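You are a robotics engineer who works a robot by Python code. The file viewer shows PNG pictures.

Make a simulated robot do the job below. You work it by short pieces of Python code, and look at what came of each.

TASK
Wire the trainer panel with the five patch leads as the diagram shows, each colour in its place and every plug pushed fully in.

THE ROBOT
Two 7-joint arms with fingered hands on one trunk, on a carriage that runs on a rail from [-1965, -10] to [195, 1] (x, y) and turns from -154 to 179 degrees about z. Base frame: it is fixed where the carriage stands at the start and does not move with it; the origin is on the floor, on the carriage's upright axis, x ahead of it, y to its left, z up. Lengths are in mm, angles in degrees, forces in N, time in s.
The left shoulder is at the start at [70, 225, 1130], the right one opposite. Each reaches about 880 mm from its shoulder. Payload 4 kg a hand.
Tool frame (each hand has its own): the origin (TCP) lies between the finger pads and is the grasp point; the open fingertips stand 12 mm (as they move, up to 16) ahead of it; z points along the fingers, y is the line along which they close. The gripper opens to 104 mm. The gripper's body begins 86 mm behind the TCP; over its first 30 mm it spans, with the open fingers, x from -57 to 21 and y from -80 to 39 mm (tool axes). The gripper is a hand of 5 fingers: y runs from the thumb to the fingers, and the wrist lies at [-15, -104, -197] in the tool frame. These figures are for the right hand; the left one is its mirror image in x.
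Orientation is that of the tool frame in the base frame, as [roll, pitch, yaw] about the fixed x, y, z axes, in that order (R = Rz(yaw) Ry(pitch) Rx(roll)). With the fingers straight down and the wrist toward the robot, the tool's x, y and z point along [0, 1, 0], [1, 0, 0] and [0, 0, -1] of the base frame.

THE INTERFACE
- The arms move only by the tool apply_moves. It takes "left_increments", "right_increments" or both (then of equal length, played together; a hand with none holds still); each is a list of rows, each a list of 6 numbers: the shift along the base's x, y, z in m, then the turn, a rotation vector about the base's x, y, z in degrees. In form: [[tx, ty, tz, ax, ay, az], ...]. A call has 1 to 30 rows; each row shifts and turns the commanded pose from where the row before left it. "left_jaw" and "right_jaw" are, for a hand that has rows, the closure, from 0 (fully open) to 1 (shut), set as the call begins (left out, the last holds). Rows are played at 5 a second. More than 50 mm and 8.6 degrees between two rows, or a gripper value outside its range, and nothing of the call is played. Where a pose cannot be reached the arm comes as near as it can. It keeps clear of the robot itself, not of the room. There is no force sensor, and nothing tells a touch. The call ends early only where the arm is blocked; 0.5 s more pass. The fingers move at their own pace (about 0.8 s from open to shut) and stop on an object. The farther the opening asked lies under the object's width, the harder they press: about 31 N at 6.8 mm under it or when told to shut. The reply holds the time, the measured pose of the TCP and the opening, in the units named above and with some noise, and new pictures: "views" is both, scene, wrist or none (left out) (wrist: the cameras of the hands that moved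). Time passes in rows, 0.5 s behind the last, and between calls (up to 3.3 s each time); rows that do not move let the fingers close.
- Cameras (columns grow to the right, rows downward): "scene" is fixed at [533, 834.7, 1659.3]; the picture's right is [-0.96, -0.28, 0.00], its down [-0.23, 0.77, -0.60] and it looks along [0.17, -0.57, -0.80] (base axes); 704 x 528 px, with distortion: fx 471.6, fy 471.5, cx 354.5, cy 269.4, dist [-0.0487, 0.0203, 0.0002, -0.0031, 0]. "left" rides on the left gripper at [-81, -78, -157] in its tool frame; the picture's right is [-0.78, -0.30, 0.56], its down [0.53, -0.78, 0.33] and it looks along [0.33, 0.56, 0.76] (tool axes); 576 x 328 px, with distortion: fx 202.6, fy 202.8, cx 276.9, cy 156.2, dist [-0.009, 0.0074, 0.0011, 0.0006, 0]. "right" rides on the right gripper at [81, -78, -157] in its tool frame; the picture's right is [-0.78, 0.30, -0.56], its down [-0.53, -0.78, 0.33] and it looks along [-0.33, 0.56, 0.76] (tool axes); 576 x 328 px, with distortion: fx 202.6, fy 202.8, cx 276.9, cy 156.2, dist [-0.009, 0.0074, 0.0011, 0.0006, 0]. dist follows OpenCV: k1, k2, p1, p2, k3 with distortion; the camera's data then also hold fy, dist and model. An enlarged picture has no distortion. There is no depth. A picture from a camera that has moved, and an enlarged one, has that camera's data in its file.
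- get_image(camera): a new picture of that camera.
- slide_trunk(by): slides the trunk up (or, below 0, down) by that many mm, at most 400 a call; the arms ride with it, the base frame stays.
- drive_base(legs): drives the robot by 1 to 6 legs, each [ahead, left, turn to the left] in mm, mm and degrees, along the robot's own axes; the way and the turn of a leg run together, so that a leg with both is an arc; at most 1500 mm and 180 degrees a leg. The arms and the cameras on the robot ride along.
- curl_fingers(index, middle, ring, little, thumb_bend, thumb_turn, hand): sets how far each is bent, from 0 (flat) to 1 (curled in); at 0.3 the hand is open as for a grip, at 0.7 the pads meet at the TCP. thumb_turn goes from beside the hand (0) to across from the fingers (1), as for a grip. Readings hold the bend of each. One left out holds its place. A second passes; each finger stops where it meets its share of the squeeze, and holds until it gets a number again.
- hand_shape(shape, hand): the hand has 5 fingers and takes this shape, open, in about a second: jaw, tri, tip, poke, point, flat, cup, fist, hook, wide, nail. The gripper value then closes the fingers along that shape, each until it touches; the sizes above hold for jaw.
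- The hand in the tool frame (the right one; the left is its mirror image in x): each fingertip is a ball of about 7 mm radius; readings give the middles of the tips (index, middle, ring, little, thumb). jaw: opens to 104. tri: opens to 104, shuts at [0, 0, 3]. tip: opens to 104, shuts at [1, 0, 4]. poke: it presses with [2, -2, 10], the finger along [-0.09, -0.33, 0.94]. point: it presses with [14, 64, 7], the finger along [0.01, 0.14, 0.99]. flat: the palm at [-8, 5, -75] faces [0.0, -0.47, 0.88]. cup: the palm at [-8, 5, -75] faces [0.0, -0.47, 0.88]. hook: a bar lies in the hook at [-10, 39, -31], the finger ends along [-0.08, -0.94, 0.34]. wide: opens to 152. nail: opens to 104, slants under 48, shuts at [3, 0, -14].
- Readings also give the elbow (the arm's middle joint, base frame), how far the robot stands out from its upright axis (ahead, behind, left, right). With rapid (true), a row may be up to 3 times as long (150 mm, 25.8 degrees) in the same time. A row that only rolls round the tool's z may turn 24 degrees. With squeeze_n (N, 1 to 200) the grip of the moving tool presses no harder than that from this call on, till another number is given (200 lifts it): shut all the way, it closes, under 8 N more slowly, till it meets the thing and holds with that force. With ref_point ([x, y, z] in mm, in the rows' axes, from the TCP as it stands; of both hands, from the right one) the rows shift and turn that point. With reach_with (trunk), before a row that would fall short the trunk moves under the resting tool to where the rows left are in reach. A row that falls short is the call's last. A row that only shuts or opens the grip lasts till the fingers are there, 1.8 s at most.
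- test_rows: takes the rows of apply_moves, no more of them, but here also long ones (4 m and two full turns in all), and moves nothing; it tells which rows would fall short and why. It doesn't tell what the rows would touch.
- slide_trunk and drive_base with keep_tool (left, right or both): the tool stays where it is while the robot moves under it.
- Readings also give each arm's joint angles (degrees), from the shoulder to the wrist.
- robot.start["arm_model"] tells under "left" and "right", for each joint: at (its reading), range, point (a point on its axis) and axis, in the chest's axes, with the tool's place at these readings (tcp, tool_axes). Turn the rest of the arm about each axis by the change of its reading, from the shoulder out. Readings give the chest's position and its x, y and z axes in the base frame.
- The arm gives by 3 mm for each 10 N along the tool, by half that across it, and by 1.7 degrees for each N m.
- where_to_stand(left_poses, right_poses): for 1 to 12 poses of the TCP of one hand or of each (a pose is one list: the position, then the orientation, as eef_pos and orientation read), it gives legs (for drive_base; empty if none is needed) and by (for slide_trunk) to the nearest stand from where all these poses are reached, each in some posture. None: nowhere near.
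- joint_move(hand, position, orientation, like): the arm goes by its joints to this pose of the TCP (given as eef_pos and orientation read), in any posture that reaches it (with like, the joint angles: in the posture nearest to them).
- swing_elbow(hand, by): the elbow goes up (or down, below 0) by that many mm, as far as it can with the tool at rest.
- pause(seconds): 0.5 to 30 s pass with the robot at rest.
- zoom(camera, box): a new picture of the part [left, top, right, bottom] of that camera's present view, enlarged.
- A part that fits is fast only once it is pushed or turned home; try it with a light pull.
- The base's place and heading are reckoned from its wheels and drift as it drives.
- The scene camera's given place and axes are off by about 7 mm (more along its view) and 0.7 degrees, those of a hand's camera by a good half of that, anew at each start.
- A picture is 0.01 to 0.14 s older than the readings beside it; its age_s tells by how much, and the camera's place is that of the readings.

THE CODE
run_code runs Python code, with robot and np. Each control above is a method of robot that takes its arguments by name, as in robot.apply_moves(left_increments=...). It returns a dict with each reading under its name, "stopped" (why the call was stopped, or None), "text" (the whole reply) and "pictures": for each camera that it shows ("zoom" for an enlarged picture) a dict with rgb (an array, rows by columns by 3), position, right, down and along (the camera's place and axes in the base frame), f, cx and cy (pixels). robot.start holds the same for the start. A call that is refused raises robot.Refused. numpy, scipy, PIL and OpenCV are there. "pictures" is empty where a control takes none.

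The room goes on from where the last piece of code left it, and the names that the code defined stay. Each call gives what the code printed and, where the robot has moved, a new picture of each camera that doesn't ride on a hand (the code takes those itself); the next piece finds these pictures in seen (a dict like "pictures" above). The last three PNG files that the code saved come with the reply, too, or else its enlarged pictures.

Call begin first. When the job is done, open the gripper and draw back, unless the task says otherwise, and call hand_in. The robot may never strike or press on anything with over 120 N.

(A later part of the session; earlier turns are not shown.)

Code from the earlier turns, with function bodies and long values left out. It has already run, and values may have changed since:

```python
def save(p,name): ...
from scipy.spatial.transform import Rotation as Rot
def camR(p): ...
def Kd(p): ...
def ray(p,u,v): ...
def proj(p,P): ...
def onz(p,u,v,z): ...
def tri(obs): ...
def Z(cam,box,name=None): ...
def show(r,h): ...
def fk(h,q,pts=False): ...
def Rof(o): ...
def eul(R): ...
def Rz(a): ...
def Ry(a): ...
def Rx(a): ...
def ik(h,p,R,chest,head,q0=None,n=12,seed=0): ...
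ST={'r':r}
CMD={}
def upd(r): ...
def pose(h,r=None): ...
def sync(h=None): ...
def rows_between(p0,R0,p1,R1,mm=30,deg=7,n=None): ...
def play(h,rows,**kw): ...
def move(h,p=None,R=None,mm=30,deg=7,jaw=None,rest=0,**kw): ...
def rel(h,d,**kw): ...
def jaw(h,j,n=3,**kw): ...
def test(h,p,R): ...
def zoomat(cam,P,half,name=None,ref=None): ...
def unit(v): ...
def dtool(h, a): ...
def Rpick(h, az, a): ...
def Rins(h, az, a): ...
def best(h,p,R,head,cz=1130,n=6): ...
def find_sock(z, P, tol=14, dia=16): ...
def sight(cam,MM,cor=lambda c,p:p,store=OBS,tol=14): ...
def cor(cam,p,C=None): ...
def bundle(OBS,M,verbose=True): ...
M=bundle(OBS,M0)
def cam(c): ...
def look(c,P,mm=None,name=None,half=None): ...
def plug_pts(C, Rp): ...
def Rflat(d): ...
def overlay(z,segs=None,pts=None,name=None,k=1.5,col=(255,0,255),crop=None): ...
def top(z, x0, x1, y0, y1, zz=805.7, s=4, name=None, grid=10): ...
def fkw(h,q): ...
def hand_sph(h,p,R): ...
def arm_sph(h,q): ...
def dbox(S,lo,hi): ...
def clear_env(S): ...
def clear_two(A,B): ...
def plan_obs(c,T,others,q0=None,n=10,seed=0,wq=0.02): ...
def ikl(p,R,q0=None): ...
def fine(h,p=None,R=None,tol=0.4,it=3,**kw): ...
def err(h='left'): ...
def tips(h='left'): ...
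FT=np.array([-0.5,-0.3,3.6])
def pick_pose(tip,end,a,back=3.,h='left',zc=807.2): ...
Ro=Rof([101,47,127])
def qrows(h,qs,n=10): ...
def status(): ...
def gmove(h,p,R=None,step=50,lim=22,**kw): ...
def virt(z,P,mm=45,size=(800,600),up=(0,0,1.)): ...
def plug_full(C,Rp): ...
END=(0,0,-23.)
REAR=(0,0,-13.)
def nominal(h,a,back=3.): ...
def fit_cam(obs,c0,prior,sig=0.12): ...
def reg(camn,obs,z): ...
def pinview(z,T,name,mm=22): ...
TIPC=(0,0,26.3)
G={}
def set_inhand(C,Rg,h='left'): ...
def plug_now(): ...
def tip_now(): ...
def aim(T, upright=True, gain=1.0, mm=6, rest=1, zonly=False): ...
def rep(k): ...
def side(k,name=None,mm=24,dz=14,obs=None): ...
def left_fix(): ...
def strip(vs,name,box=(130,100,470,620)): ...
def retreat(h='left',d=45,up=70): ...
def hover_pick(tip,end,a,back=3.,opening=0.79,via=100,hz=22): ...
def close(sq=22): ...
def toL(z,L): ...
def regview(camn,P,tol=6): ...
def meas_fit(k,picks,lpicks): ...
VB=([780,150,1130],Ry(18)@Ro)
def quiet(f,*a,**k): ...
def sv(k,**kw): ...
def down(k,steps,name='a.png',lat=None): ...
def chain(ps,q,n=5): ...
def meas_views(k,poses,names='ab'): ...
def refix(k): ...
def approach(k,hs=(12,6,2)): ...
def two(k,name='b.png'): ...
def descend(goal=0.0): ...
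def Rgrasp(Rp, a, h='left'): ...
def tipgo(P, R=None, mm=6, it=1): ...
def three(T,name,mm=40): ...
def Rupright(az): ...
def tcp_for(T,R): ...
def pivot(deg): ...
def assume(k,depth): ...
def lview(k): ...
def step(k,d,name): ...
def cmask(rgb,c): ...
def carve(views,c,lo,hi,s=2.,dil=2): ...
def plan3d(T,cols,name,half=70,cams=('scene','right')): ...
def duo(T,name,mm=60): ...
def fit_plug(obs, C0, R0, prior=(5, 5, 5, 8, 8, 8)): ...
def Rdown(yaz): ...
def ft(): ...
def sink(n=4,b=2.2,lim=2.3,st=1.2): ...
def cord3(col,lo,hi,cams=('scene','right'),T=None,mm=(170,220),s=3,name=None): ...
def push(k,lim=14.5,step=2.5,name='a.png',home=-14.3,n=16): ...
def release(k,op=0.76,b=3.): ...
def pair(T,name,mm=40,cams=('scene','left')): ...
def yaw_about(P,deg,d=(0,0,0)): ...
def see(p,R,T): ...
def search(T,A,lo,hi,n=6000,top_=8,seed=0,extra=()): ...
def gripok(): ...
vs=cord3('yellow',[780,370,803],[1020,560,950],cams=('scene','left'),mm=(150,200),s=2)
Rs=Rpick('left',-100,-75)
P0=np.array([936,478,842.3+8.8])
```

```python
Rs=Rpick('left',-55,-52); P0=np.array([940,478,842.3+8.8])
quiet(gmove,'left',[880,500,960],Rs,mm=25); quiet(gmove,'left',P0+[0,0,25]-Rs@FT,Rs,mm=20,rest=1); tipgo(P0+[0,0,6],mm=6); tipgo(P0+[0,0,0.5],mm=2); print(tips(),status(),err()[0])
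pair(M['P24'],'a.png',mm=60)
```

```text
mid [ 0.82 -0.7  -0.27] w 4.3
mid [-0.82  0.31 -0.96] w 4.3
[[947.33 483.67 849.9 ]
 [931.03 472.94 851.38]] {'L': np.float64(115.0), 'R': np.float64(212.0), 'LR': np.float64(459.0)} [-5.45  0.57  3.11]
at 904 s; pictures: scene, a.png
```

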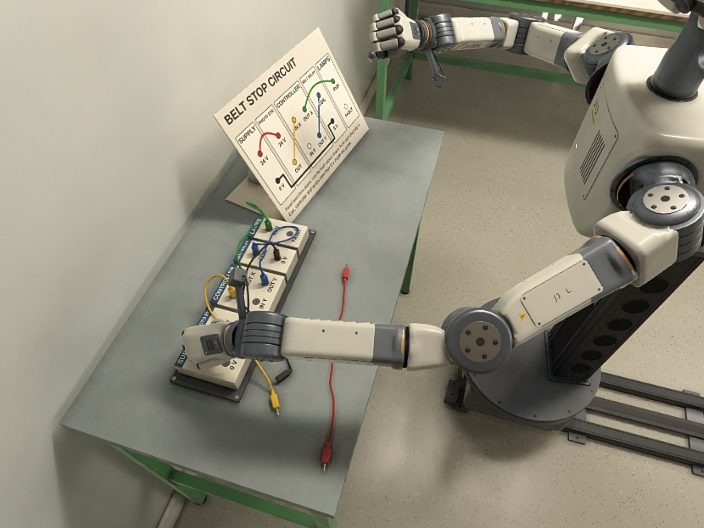

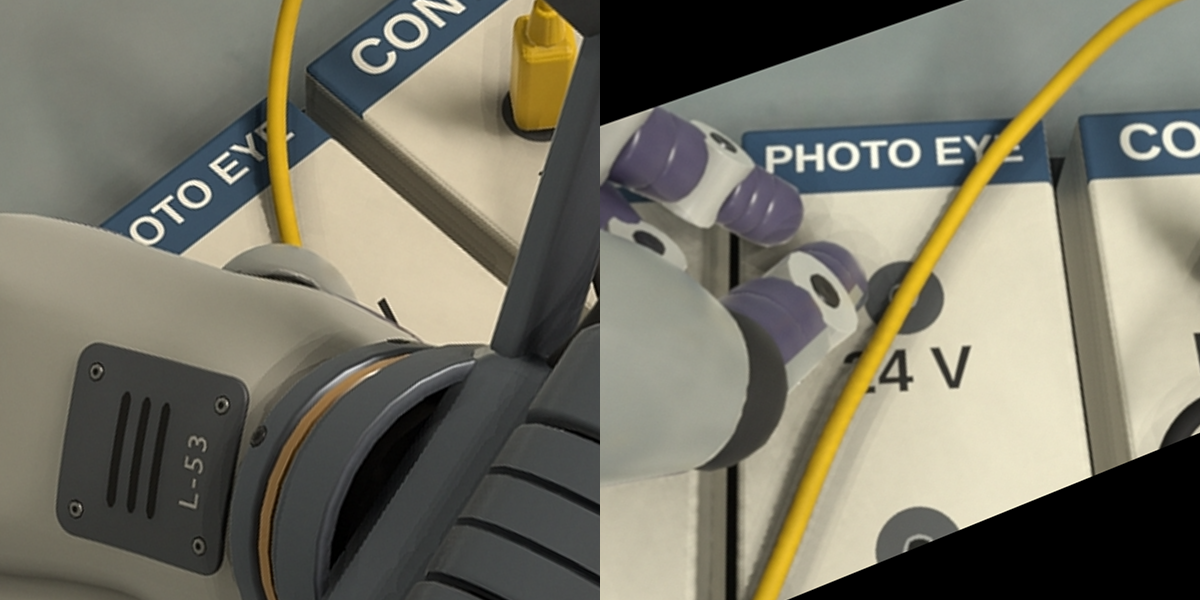

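```python
quiet(rel,'left',[-3,-24,0],mm=4,rest=1); print(tips(),err()[0]); look('left',M['P24'],mm=80,name='a.png')
quiet(rel,'left',[-3,-23,0],mm=4,rest=1); print(tips(),err()[0]); look('left',M['P24']+[0,-20,0],mm=80,name='b.png')
upd(robot.pause(seconds=3)); quiet(rel,'left',[3,20,1],mm=5); quiet(rel,'left',[-10,15,60],mm=15,rest=1); look('left',M['P24']+[-20,-10,0],mm=110,name='c.png')
```

```text
[[945.51 460.5  851.18]
 [928.77 449.87 852.38]] [-4.25  1.37  4.41]
[[941.92 436.27 851.58]
 [926.04 426.34 852.64]] [-4.85  0.17  4.81]
at 914 s; pictures: scene, a.png, b.png, c.png
```

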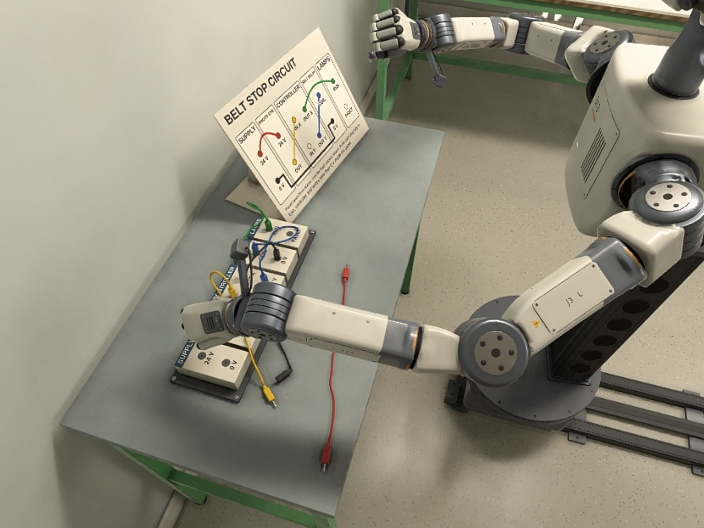

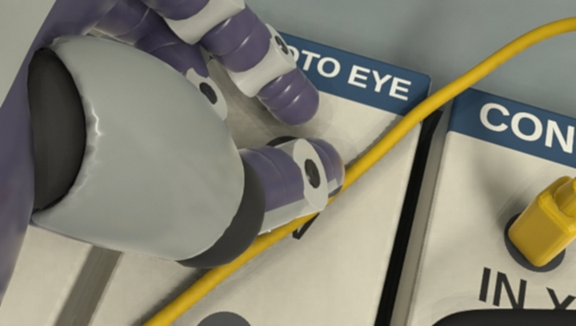

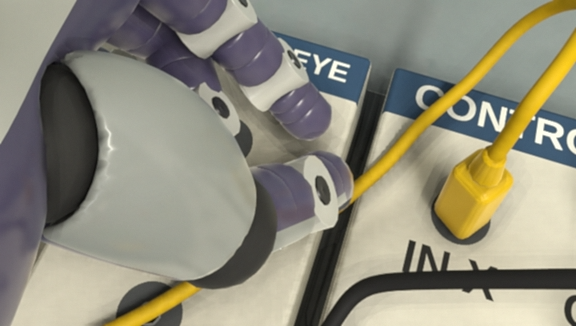

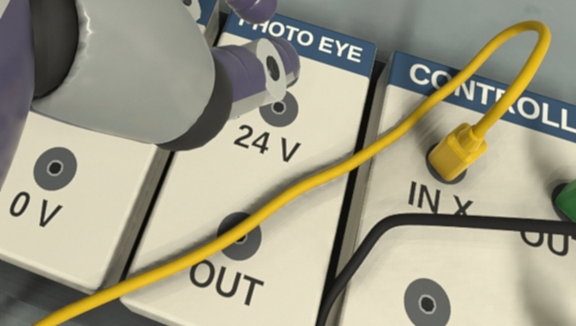

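```python
quiet(gmove,'left',[760,480,1000],Rpick('left',60,60),mm=30,deg=6,rest=1)
z=look('scene',[655,625,806],mm=60); top(z,620,690,580,680,name='a.png',s=7); print(status())
```

```text
{'L': np.float64(269.0), 'R': np.float64(209.0), 'LR': np.float64(437.0)}
at 920 s; pictures: scene, a.png
```

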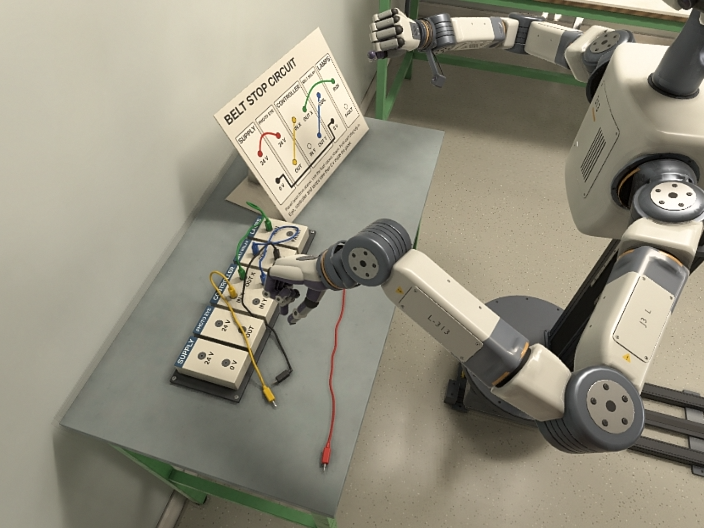

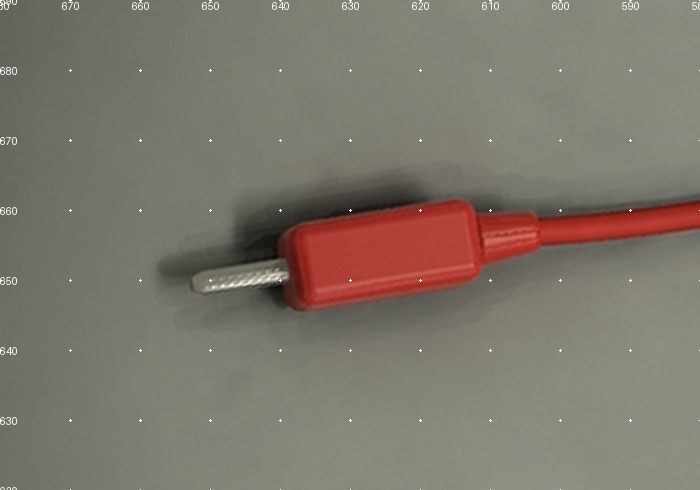

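```python
k='P24'; tip=[649.7,652.7]; end=[657.3,603.2]
pp,Rp=pick_pose(np.array(tip),np.array(end),40,3.); print(test('left',pp+[0,0,100],Rp)[:50],ikl(pp,Rp))
hover_pick(tip,end,40,back=3.,opening=0.80)
```

```text
every row is in reach
left fingertips at the last  [ 39.  69. -58. 100.   9. -70.  31.]
  off target left [-3.5   0.48  3.33] 0.6 | clock: 922.2
  off target left [-4.9   0.67  5.07] 0.6 | clock: 923.3
  off target left [-3.9   0.95  4.1 ] 0.6 | clock: 924.4
  off target left [-3.8   0.05  5.5 ] 0.6 | clock: 925.8
  off target left [-3.   0.3  6. ] 0.6 | clock: 926.6
meas-target [ 0.8   0.25 28.  ] [ 0.54 -0.24  0.09] [53.9, 72.7, -73.8, 102.6, 13.0, -71.0, 34.0] 19.6 {'L': np.float64(46.0), 'R': np.float64(211.0), 'LR': np.float64(494.0)}
at 927 s; pictures: scene, a.png, b.png
```

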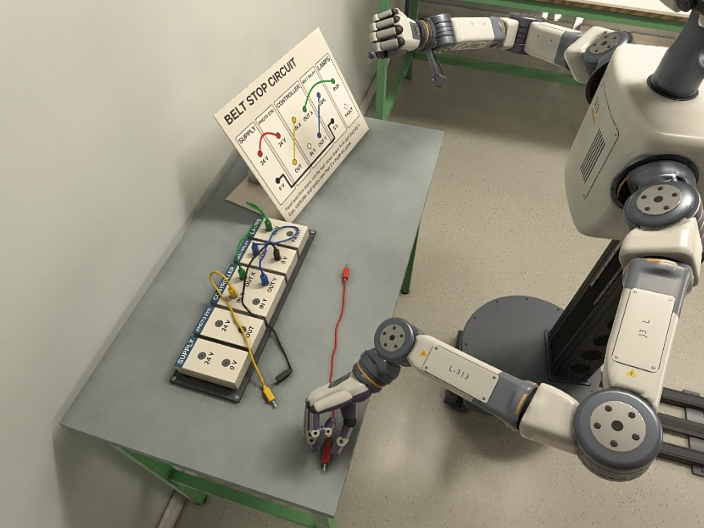

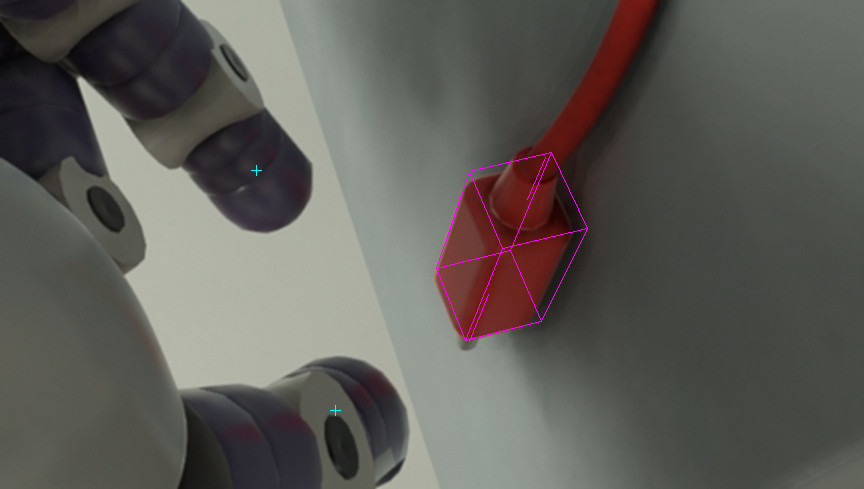

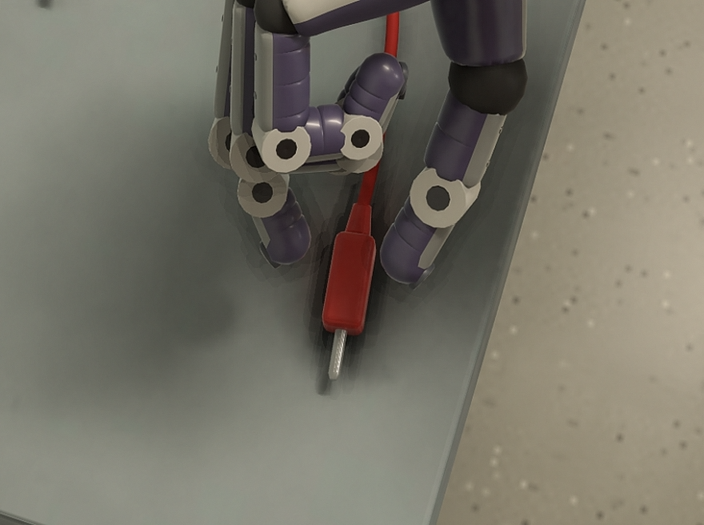

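```python
descend()
r=jaw('left',0.885,n=3); print(r['left_width'],ft(),tips()[:,2],err()[0]); sink(b=5,n=2)
close(14); print(tips(),err()[0]); pair(tips().mean(0),'a.png')
quiet(rel,'left',[0,0,22],mm=5,rest=1); set_inhand(*nominal('left',40,3.)); quiet(rel,'left',[10,0,35],mm=10,rest=1); print(ST['r']['left_width'],ft())
look('left',tips().mean(0),mm=70,name='b.png')
R1=Rot.from_rotvec(np.radians(30)*-CMD['left'][1][:,1]).as_matrix()@CMD['left'][1]; print(R1[:,2])
quiet(gmove,'left',CMD['left'][0]+[10,10,5],R1,mm=12,deg=5,rest=1); look('left',tips().mean(0),mm=70,name='c.png')
```

```text
-2.3 meas-target [-0.3   0.35  1.9 ] excess -0.1 tips z [809.33 809.97]
-3.8 meas-target [-0.2  -0.35  1.  ] excess 0.5 tips z [808.43 809.07]
-5.3 meas-target [-0.1  -0.45  0.5 ] excess 1.5 tips z [807.96 809.53]
-6.8 meas-target [-0.7  -0.75  0.  ] excess 2.5 tips z [807.48 809.01]
eased [-0.6  -0.75  0.  ] [807.48 807.92]
13.9 [ -0.8  11.7   3.3   0.3 -11.5   1.3] [807.37 809.31] [-3.82  0.29  5.85]
 tips z [808.6  810.49] err z 8.3 w 14.2
width 14.1 11.0 [ -1.4  10.4   3.    0.6 -10.9   1.7]
[[666.09 623.1  808.51]
 [644.98 620.1  810.67]] [-2.52  1.19  8.45]
10.6 [ -0.8  10.    3.7   0.4 -11.8   1.4]
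[-0.05  0.34 -0.94]
at 940 s; pictures: scene, a.png, b.png, c.png
```

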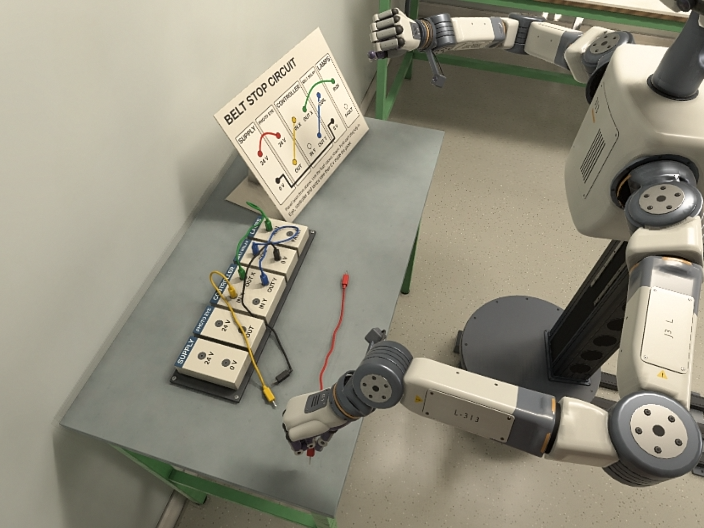

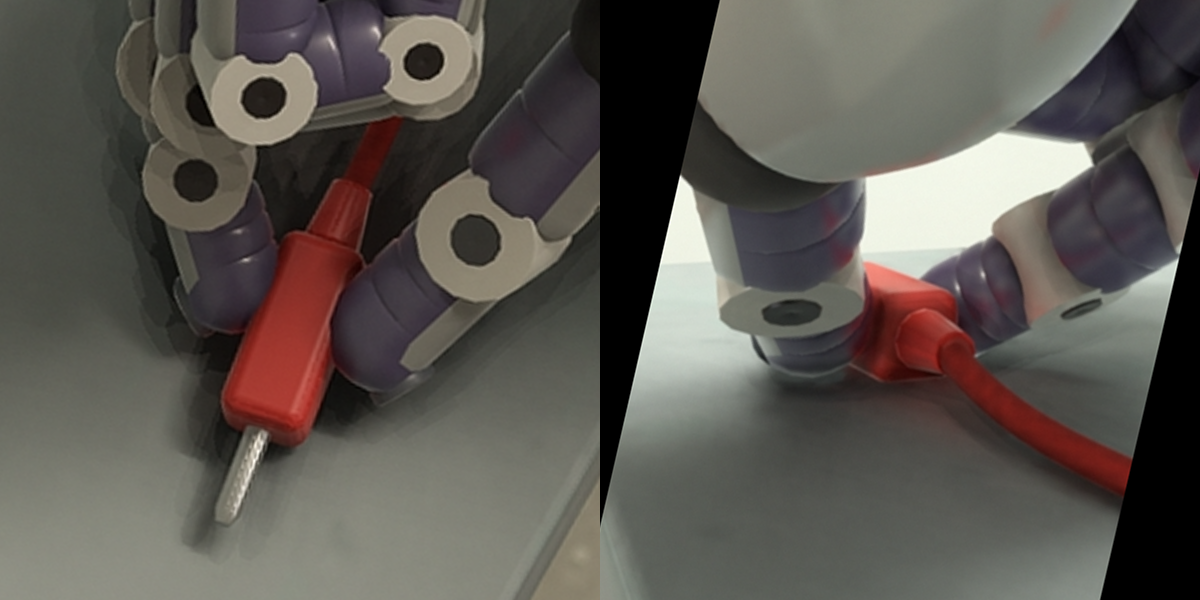

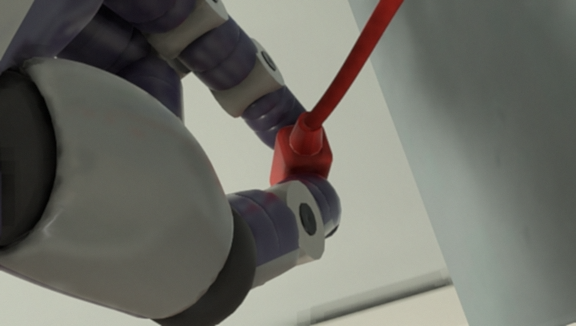

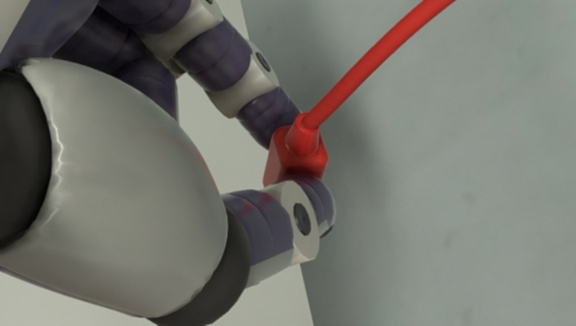

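```python
G['a']=40; Rm=Rins('left',-65,40)
for p in ([680,690,1130],[750,725,1150]): print(test('left',np.array(p,float),Rm)[:50])
quiet(gmove,'left',[675,680,1000],Rot.from_rotvec(Rot.from_matrix(Rm@R1.T).as_rotvec()*0.3).as_matrix()@R1,mm=12,deg=4)
quiet(gmove,'left',[680,700,1140],Rm,mm=10,deg=4,rest=3); print(ST['r']['left_width'],ft(),status())
look('left',[720,600,820],mm=170,name='a.png')
quiet(gmove,'left',[700,715,1165],Rm,mm=6,rest=1); quiet(gmove,'left',[748,725,1165],Rm,mm=5,rest=4); look('left',[760,620,820],mm=170,name='b.png'); look('scene',[760,620,900],mm=170,name='c.png')
```

```text
every row is in reach
left fingertips at the last 
left hand would fall short: row 9, 10 (row 9: the 
12.0 [ -0.9   9.8   3.    0.4 -13.    1.8] {'L': np.float64(378.0), 'R': np.float64(211.0), 'LR': np.float64(490.0)}
Traceback (most recent call last):
  File "code195", line 6, in <module>
    quiet(gmove,'left',[700,715,1165],Rm,mm=6,rest=1); quiet(gmove,'left',[748,725,1165],Rm,mm=5,rest=4); look('left',[760,620,820],mm=170,name='b.png'); look('scene',[760,620,900],mm=170,name='c.png')
    ~~~~~^^^^^^^^^^^^^^^^^^^^^^^^^^^^^^^^^^^^^^^^^^^^
  File "code55", line 5, in quiet
    with contextlib.redirect_stdout(io.StringIO()): return f(*a,**k)
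                                                           ~^^^^^^^^
  File "code32", line 8, in gmove
    if not t.startswith('every'): raise RuntimeError(t)
                                  ^^^^^^^^^^^^^^^^^^^^^
RuntimeError: left hand would fall short: row 8, 10 (row 8: joint 4 at its end (1 is at the shoulder); short by 5.0 mm and 0.0 degrees; the last pose is in reach with the trunk moved by 50.0 mm; with reach_with the robot looks for a place from which the rows are in reach)
left fingertips at the last pose, as now bent (base frame): [[707.0, 717.0, 1167.0], [676.0, 755.0, 1209.0], [667.0, 770.0, 1204.0], [660.0, 780.0, 1200.0], [685.0, 709.0, 1167.0]]
at 952 s; pictures: scene, a.png
```

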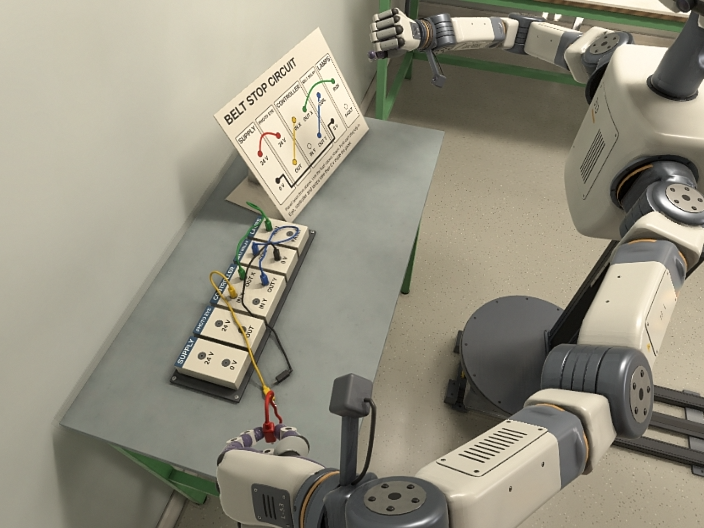

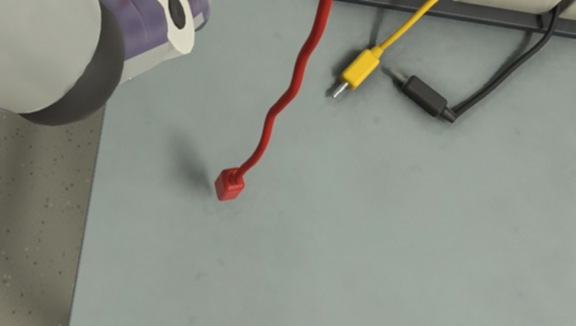

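```python
RB=Rins('left',-25,40); print(test('left',np.array([712,692,1150.]),RB)[:50])
quiet(gmove,'left',[712,692,1150],RB,mm=5,deg=2.5,rest=5); print(status(),ST['r']['left_joint angles'])
vs=cord3('red',[700,580,800],[860,720,900],cams=('scene','left'),mm=(120,150),s=2); save(vs[0],'a.png'); save(vs[1],'b.png')
```

```text
every row is in reach
left fingertips at the last 
{'L': np.float64(397.0), 'R': np.float64(209.0), 'LR': np.float64(496.0)} [82.3, 75.7, -48.5, 73.4, 68.7, -70.7, 63.4]
[]
at 964 s; pictures: scene, a.png, b.png
```

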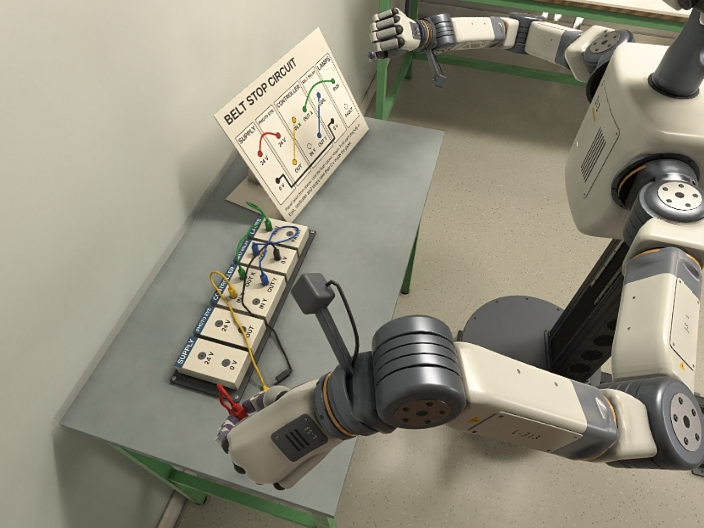

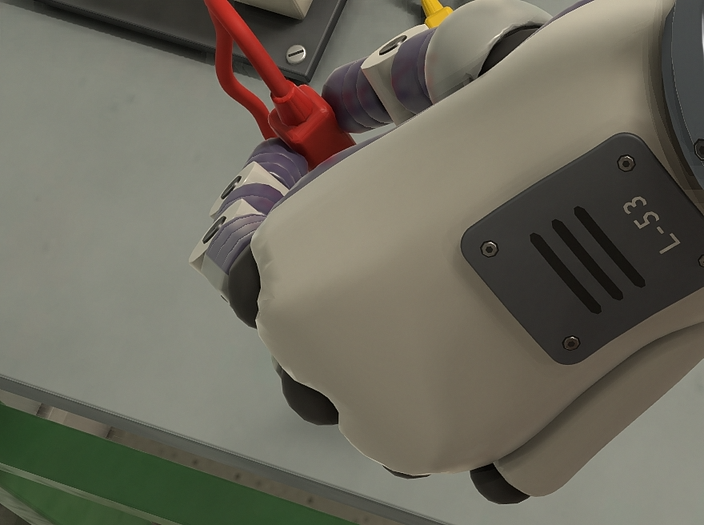

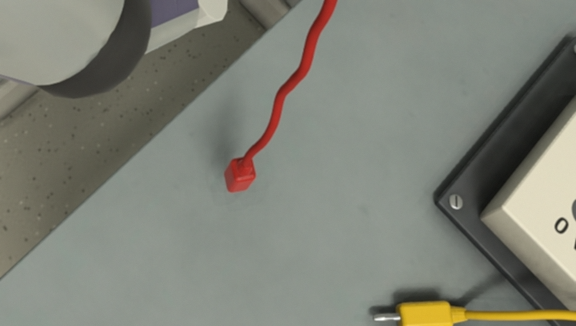

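```python
print(onz(vs[1],237,182,830))
quiet(gmove,'left',[712,690,1128],RB,mm=5,rest=1)
quiet(gmove,'left',[712,635,1078],RB,mm=8,rest=1); look('left',[790,610,820],mm=130,name='a.png')
quiet(gmove,'left',[760,580,1035],RB,mm=10,rest=1); look('left',[790,610,820],mm=130,name='b.png')
quiet(gmove,'left',[860,510,1000],Rins('left',-18,40),mm=10,rest=1); look('scene',[850,560,850],mm=170,name='c.png'); print(status(),ST['r']['left_width'],ft())
```

```text
[758.29 661.87 830.  ]
{'L': np.float64(270.0), 'R': np.float64(212.0), 'LR': np.float64(454.0)} 12.0 [ -0.9   9.8   3.   -0.7 -12.    2.4]
at 976 s; pictures: scene, a.png, b.png, c.png
```

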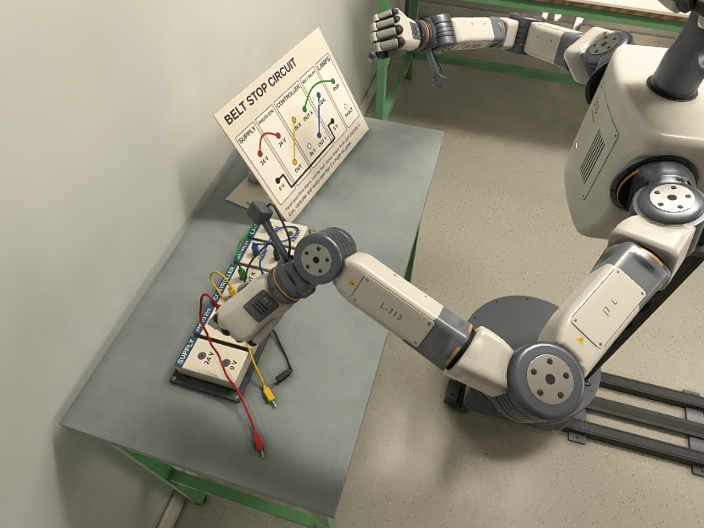

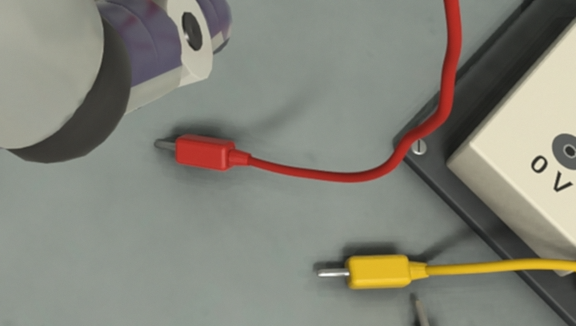

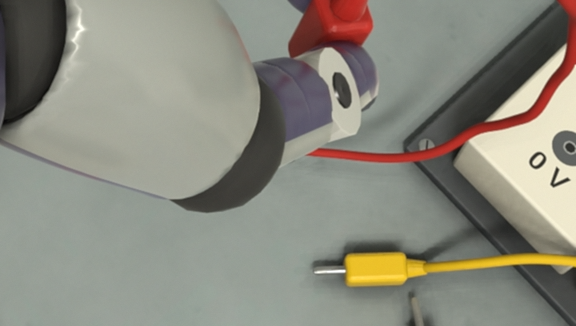

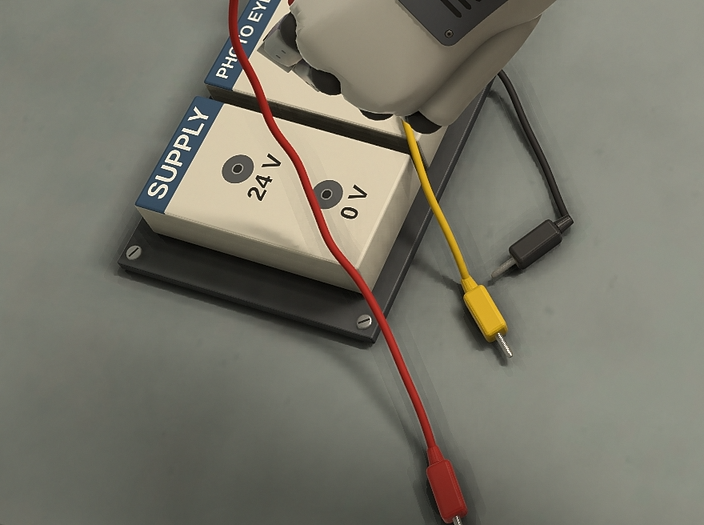

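```python
RB=Rins('left',-25,45)
quiet(gmove,'left',tcp_for(M[k]+[8,0,70],RB),RB,mm=12,deg=4); quiet(gmove,'left',tcp_for(M[k]+[5,0,30],RB)-err()[0],RB,mm=10,rest=1)
VA3=([845,240,1025],Ro); VB3=([780,230,1130],VB[1])
quiet(gmove,'right',[790,80,1130],Ro,mm=30)
meas_views(k,[VB3,VA3]); print(status(),ST['r']['left_width'],ft())
```

```text
right 3 reg [-1.01  0.09  0.23 -0.01 -0.12 -0.03] 0.01
left 1 reg [ 0.11  0.2  -0.14 -0.02  0.01 -0.  ] 0.0
right 2 reg [-0.26  0.65  0.07 -0.1   0.01 -0.06] 0.0
left 1 reg [ 0.14  0.27 -0.2  -0.02  0.01 -0.01] 0.0
{'L': np.float64(154.0), 'R': np.float64(55.0), 'LR': np.float64(118.0)} 12.0 [ -0.9   9.8   3.    0.  -11.8   1.8]
at 992 s; pictures: scene, a.png, b.png, c.png
```

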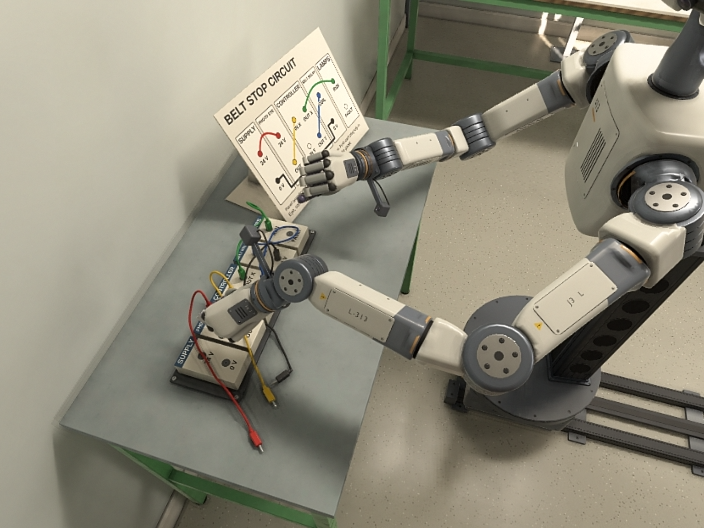

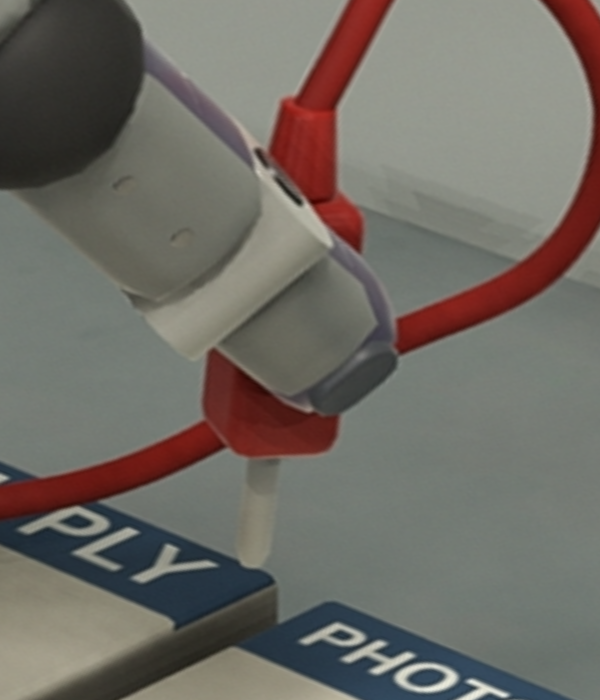

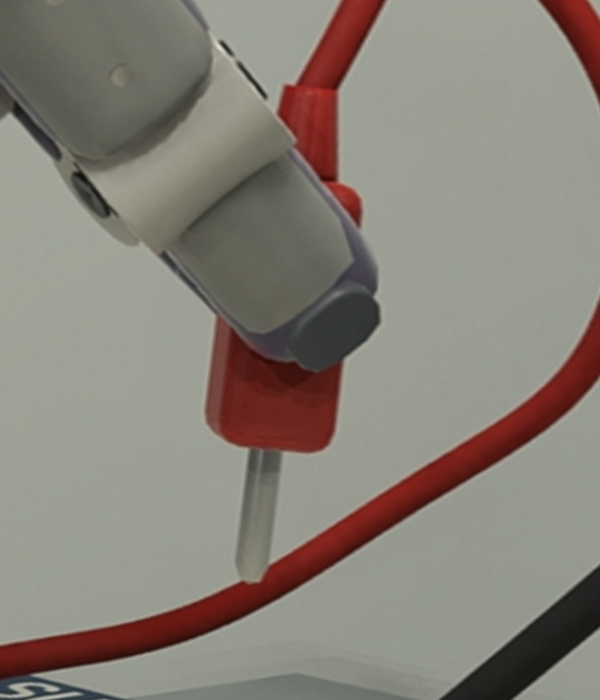

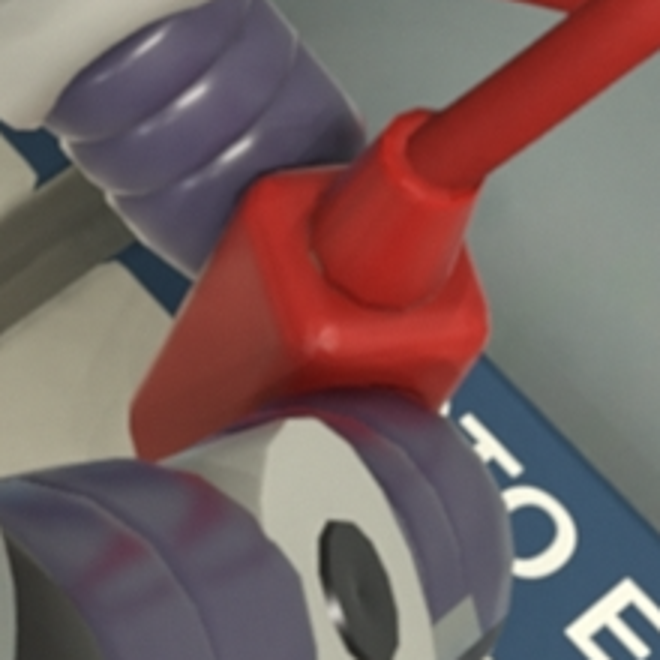

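```python
meas_fit(k,[[(254,555,TIPC),(308,105,END)],[(252,567,TIPC),(310,90,END)]],[(433,156,END),(384,243,REAR)])
d=G['R'][:,2]; print('a',np.degrees(np.arctan2(d[0],d[2])),d,'offset of grip from axis', G['R'].T@(np.array(ST['r']['left_fingertips'])[[0,4]].mean(0)-G['C']))
approach(k,hs=(16,8,3)); print(status(),ft()); C,Rg=plug_now()
zs=look('scene',C); overlay(virt(zs,C+[0,0,10],25,size=(600,600)),plug_full(C,Rg),None,'c.png',k=1)
```

```text
res [0.34 0.24 0.67 0.24 0.33 0.48]
tip [-0.9   4.36 28.01] tilt [-4.46  4.88] cmd err [-3.12  0.52  4.85] w 12.0
a 51.10187090963973 [0.78 0.05 0.63] offset of grip from axis [ 3.2  -1.61 -5.  ]
1 tip [ 0.37  0.52 15.95] tilt [-0.1   0.14] cmd err [-1.25  0.86  4.88] w 12.0
1 tip [0.22 0.56 9.19] tilt [-0.16  0.17] cmd err [-1.58  1.87  6.03] w 12.0
1 tip [-0.71 -0.69  2.59] tilt [-0.29  0.17] cmd err [-1.66  0.74  4.12] w 12.0
{'L': np.float64(128.0), 'R': np.float64(55.0), 'LR': np.float64(135.0)} [ -0.9   9.8   3.    0.  -11.8   1.8]
at 994 s; pictures: scene, a.png, b.png, c.png
```

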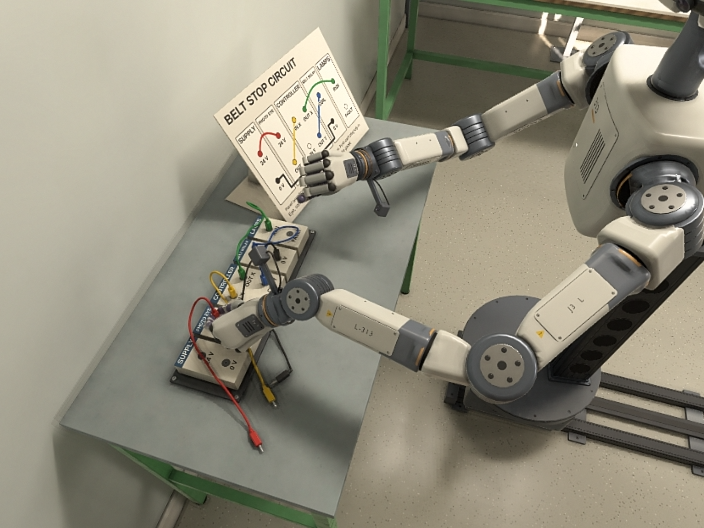

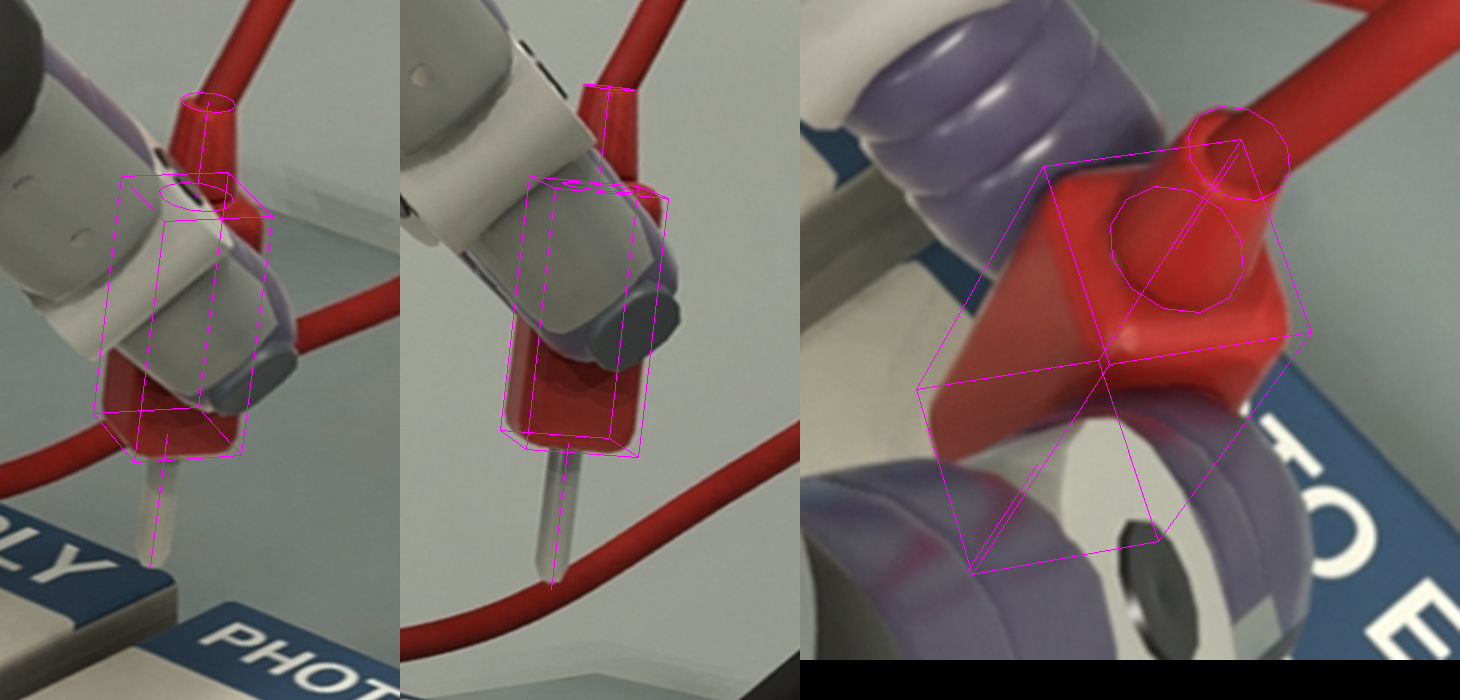

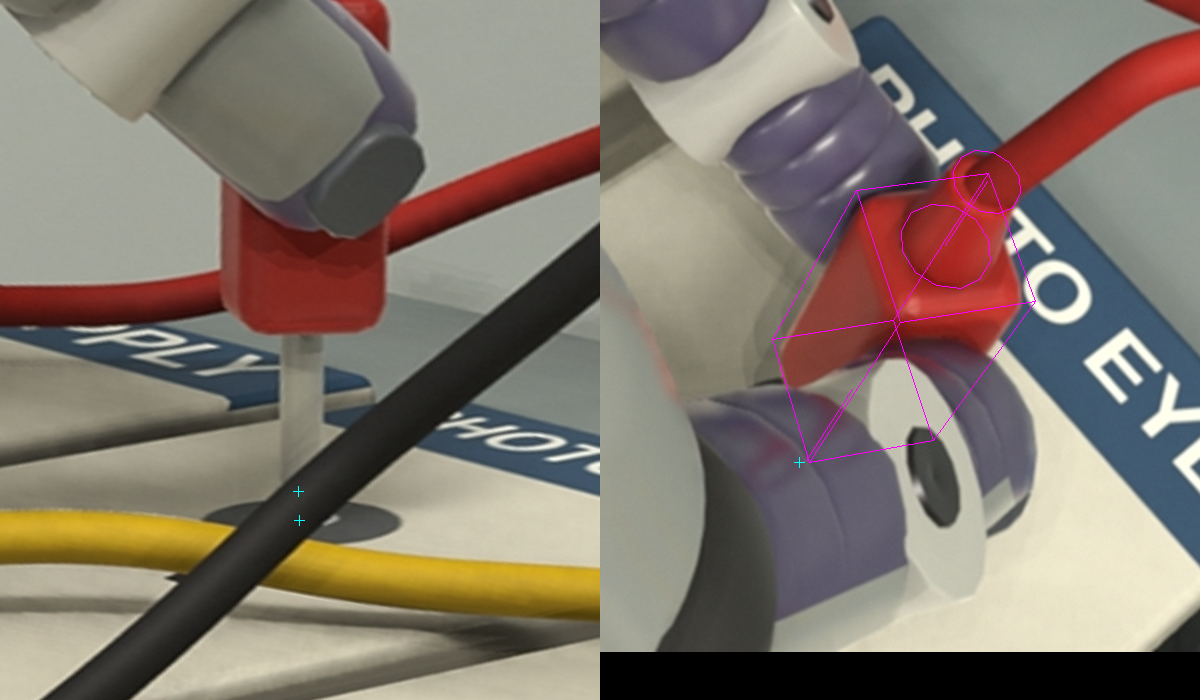

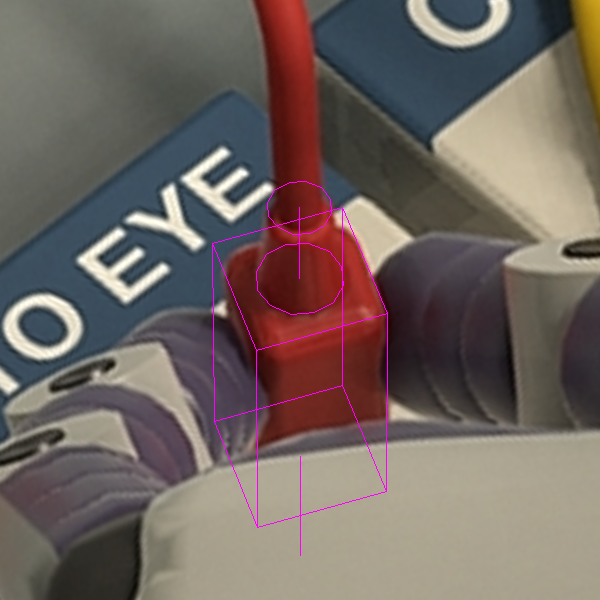

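```python
quiet(gmove,'right',[842,243,1072],Rot.from_euler('y',6,degrees=True).as_matrix()@Ro,mm=15,rest=2); z,G['oR']=regview('right',M[k],7); print(status())
vs=[sv(k)]
for d in ([0.8,1.3,-1.5],[0,0,-1.5]):
    quiet(rel,'left',d,mm=1,rest=1); rep(k); vs.append(sv(k))
strip(vs,'a.png'); print(ft())
```

```text
right 1 reg [-0.1   0.3  -0.04 -0.02 -0.01 -0.03] 0.0
{'L': np.float64(129.0), 'R': np.float64(72.0), 'LR': np.float64(136.0)}
tip [-0.51  1.04  1.2 ] tilt [-0.13  0.04] cmd err [-2.36  1.24  4.22] w 12.0
tip [-0.31  1.44 -0.  ] tilt [-0.13  0.04] cmd err [-2.16  1.64  4.52] w 12.0
[ -0.9   9.8   3.    0.  -11.8   1.8]
at 997 s; pictures: scene, a.png
```

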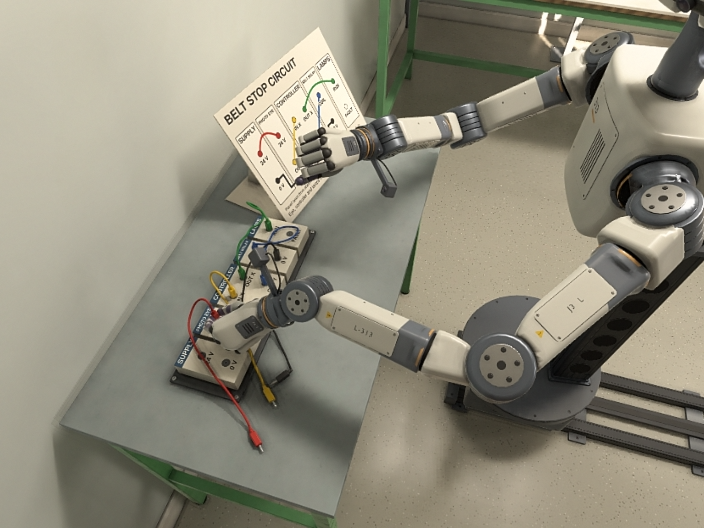

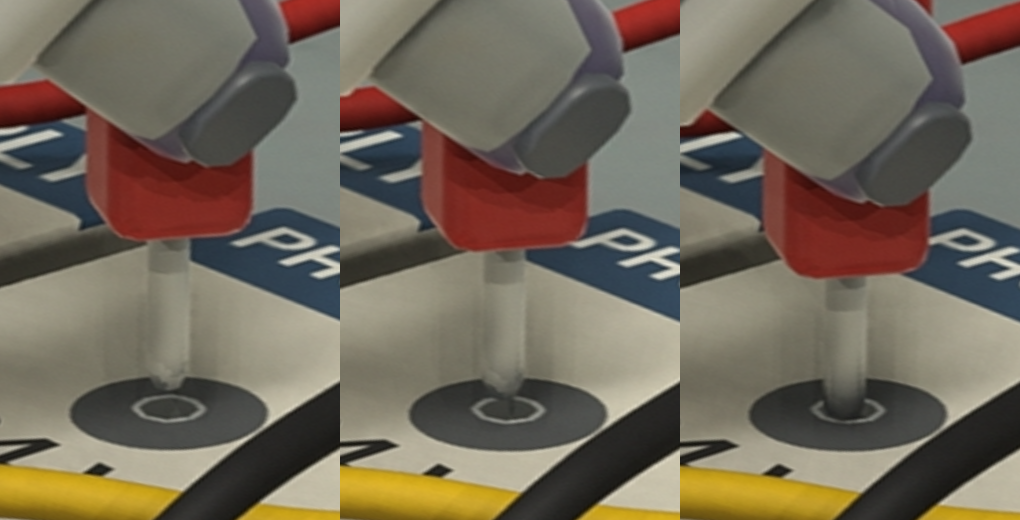

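```python
vs=[]
for d in ([0.2,-0.2,-1.8],[0,0,-1.8]):
    quiet(rel,'left',d,mm=1,rest=1); rep(k); vs.append(sv(k))
if err()[0][2]<6.5:
    for i in range(2):
        pivot(3.5); vs.append(sv(k)); print(ST['r']['left_width'],ft(),err()[0])
strip(vs,'a.png'); assume(k,4.3); lview(k); two(k)
```

```text
tip [-0.21  1.24 -0.9 ] tilt [-0.13  0.04] cmd err [-2.26  1.64  5.42] w 12.0
tip [-1.01  0.84 -2.4 ] tilt [-0.13  0.04] cmd err [-3.06  1.24  5.72] w 12.0
10.1 [ -0.5   9.    2.6  -0.1 -13.    2.8] [-3.47  1.18  5.43]
10.5 [ -0.6   9.7   3.2  -0.1 -13.    2.8] [-3.09  0.83  5.55]
at 1001 s; pictures: scene, a.png, b.png
```

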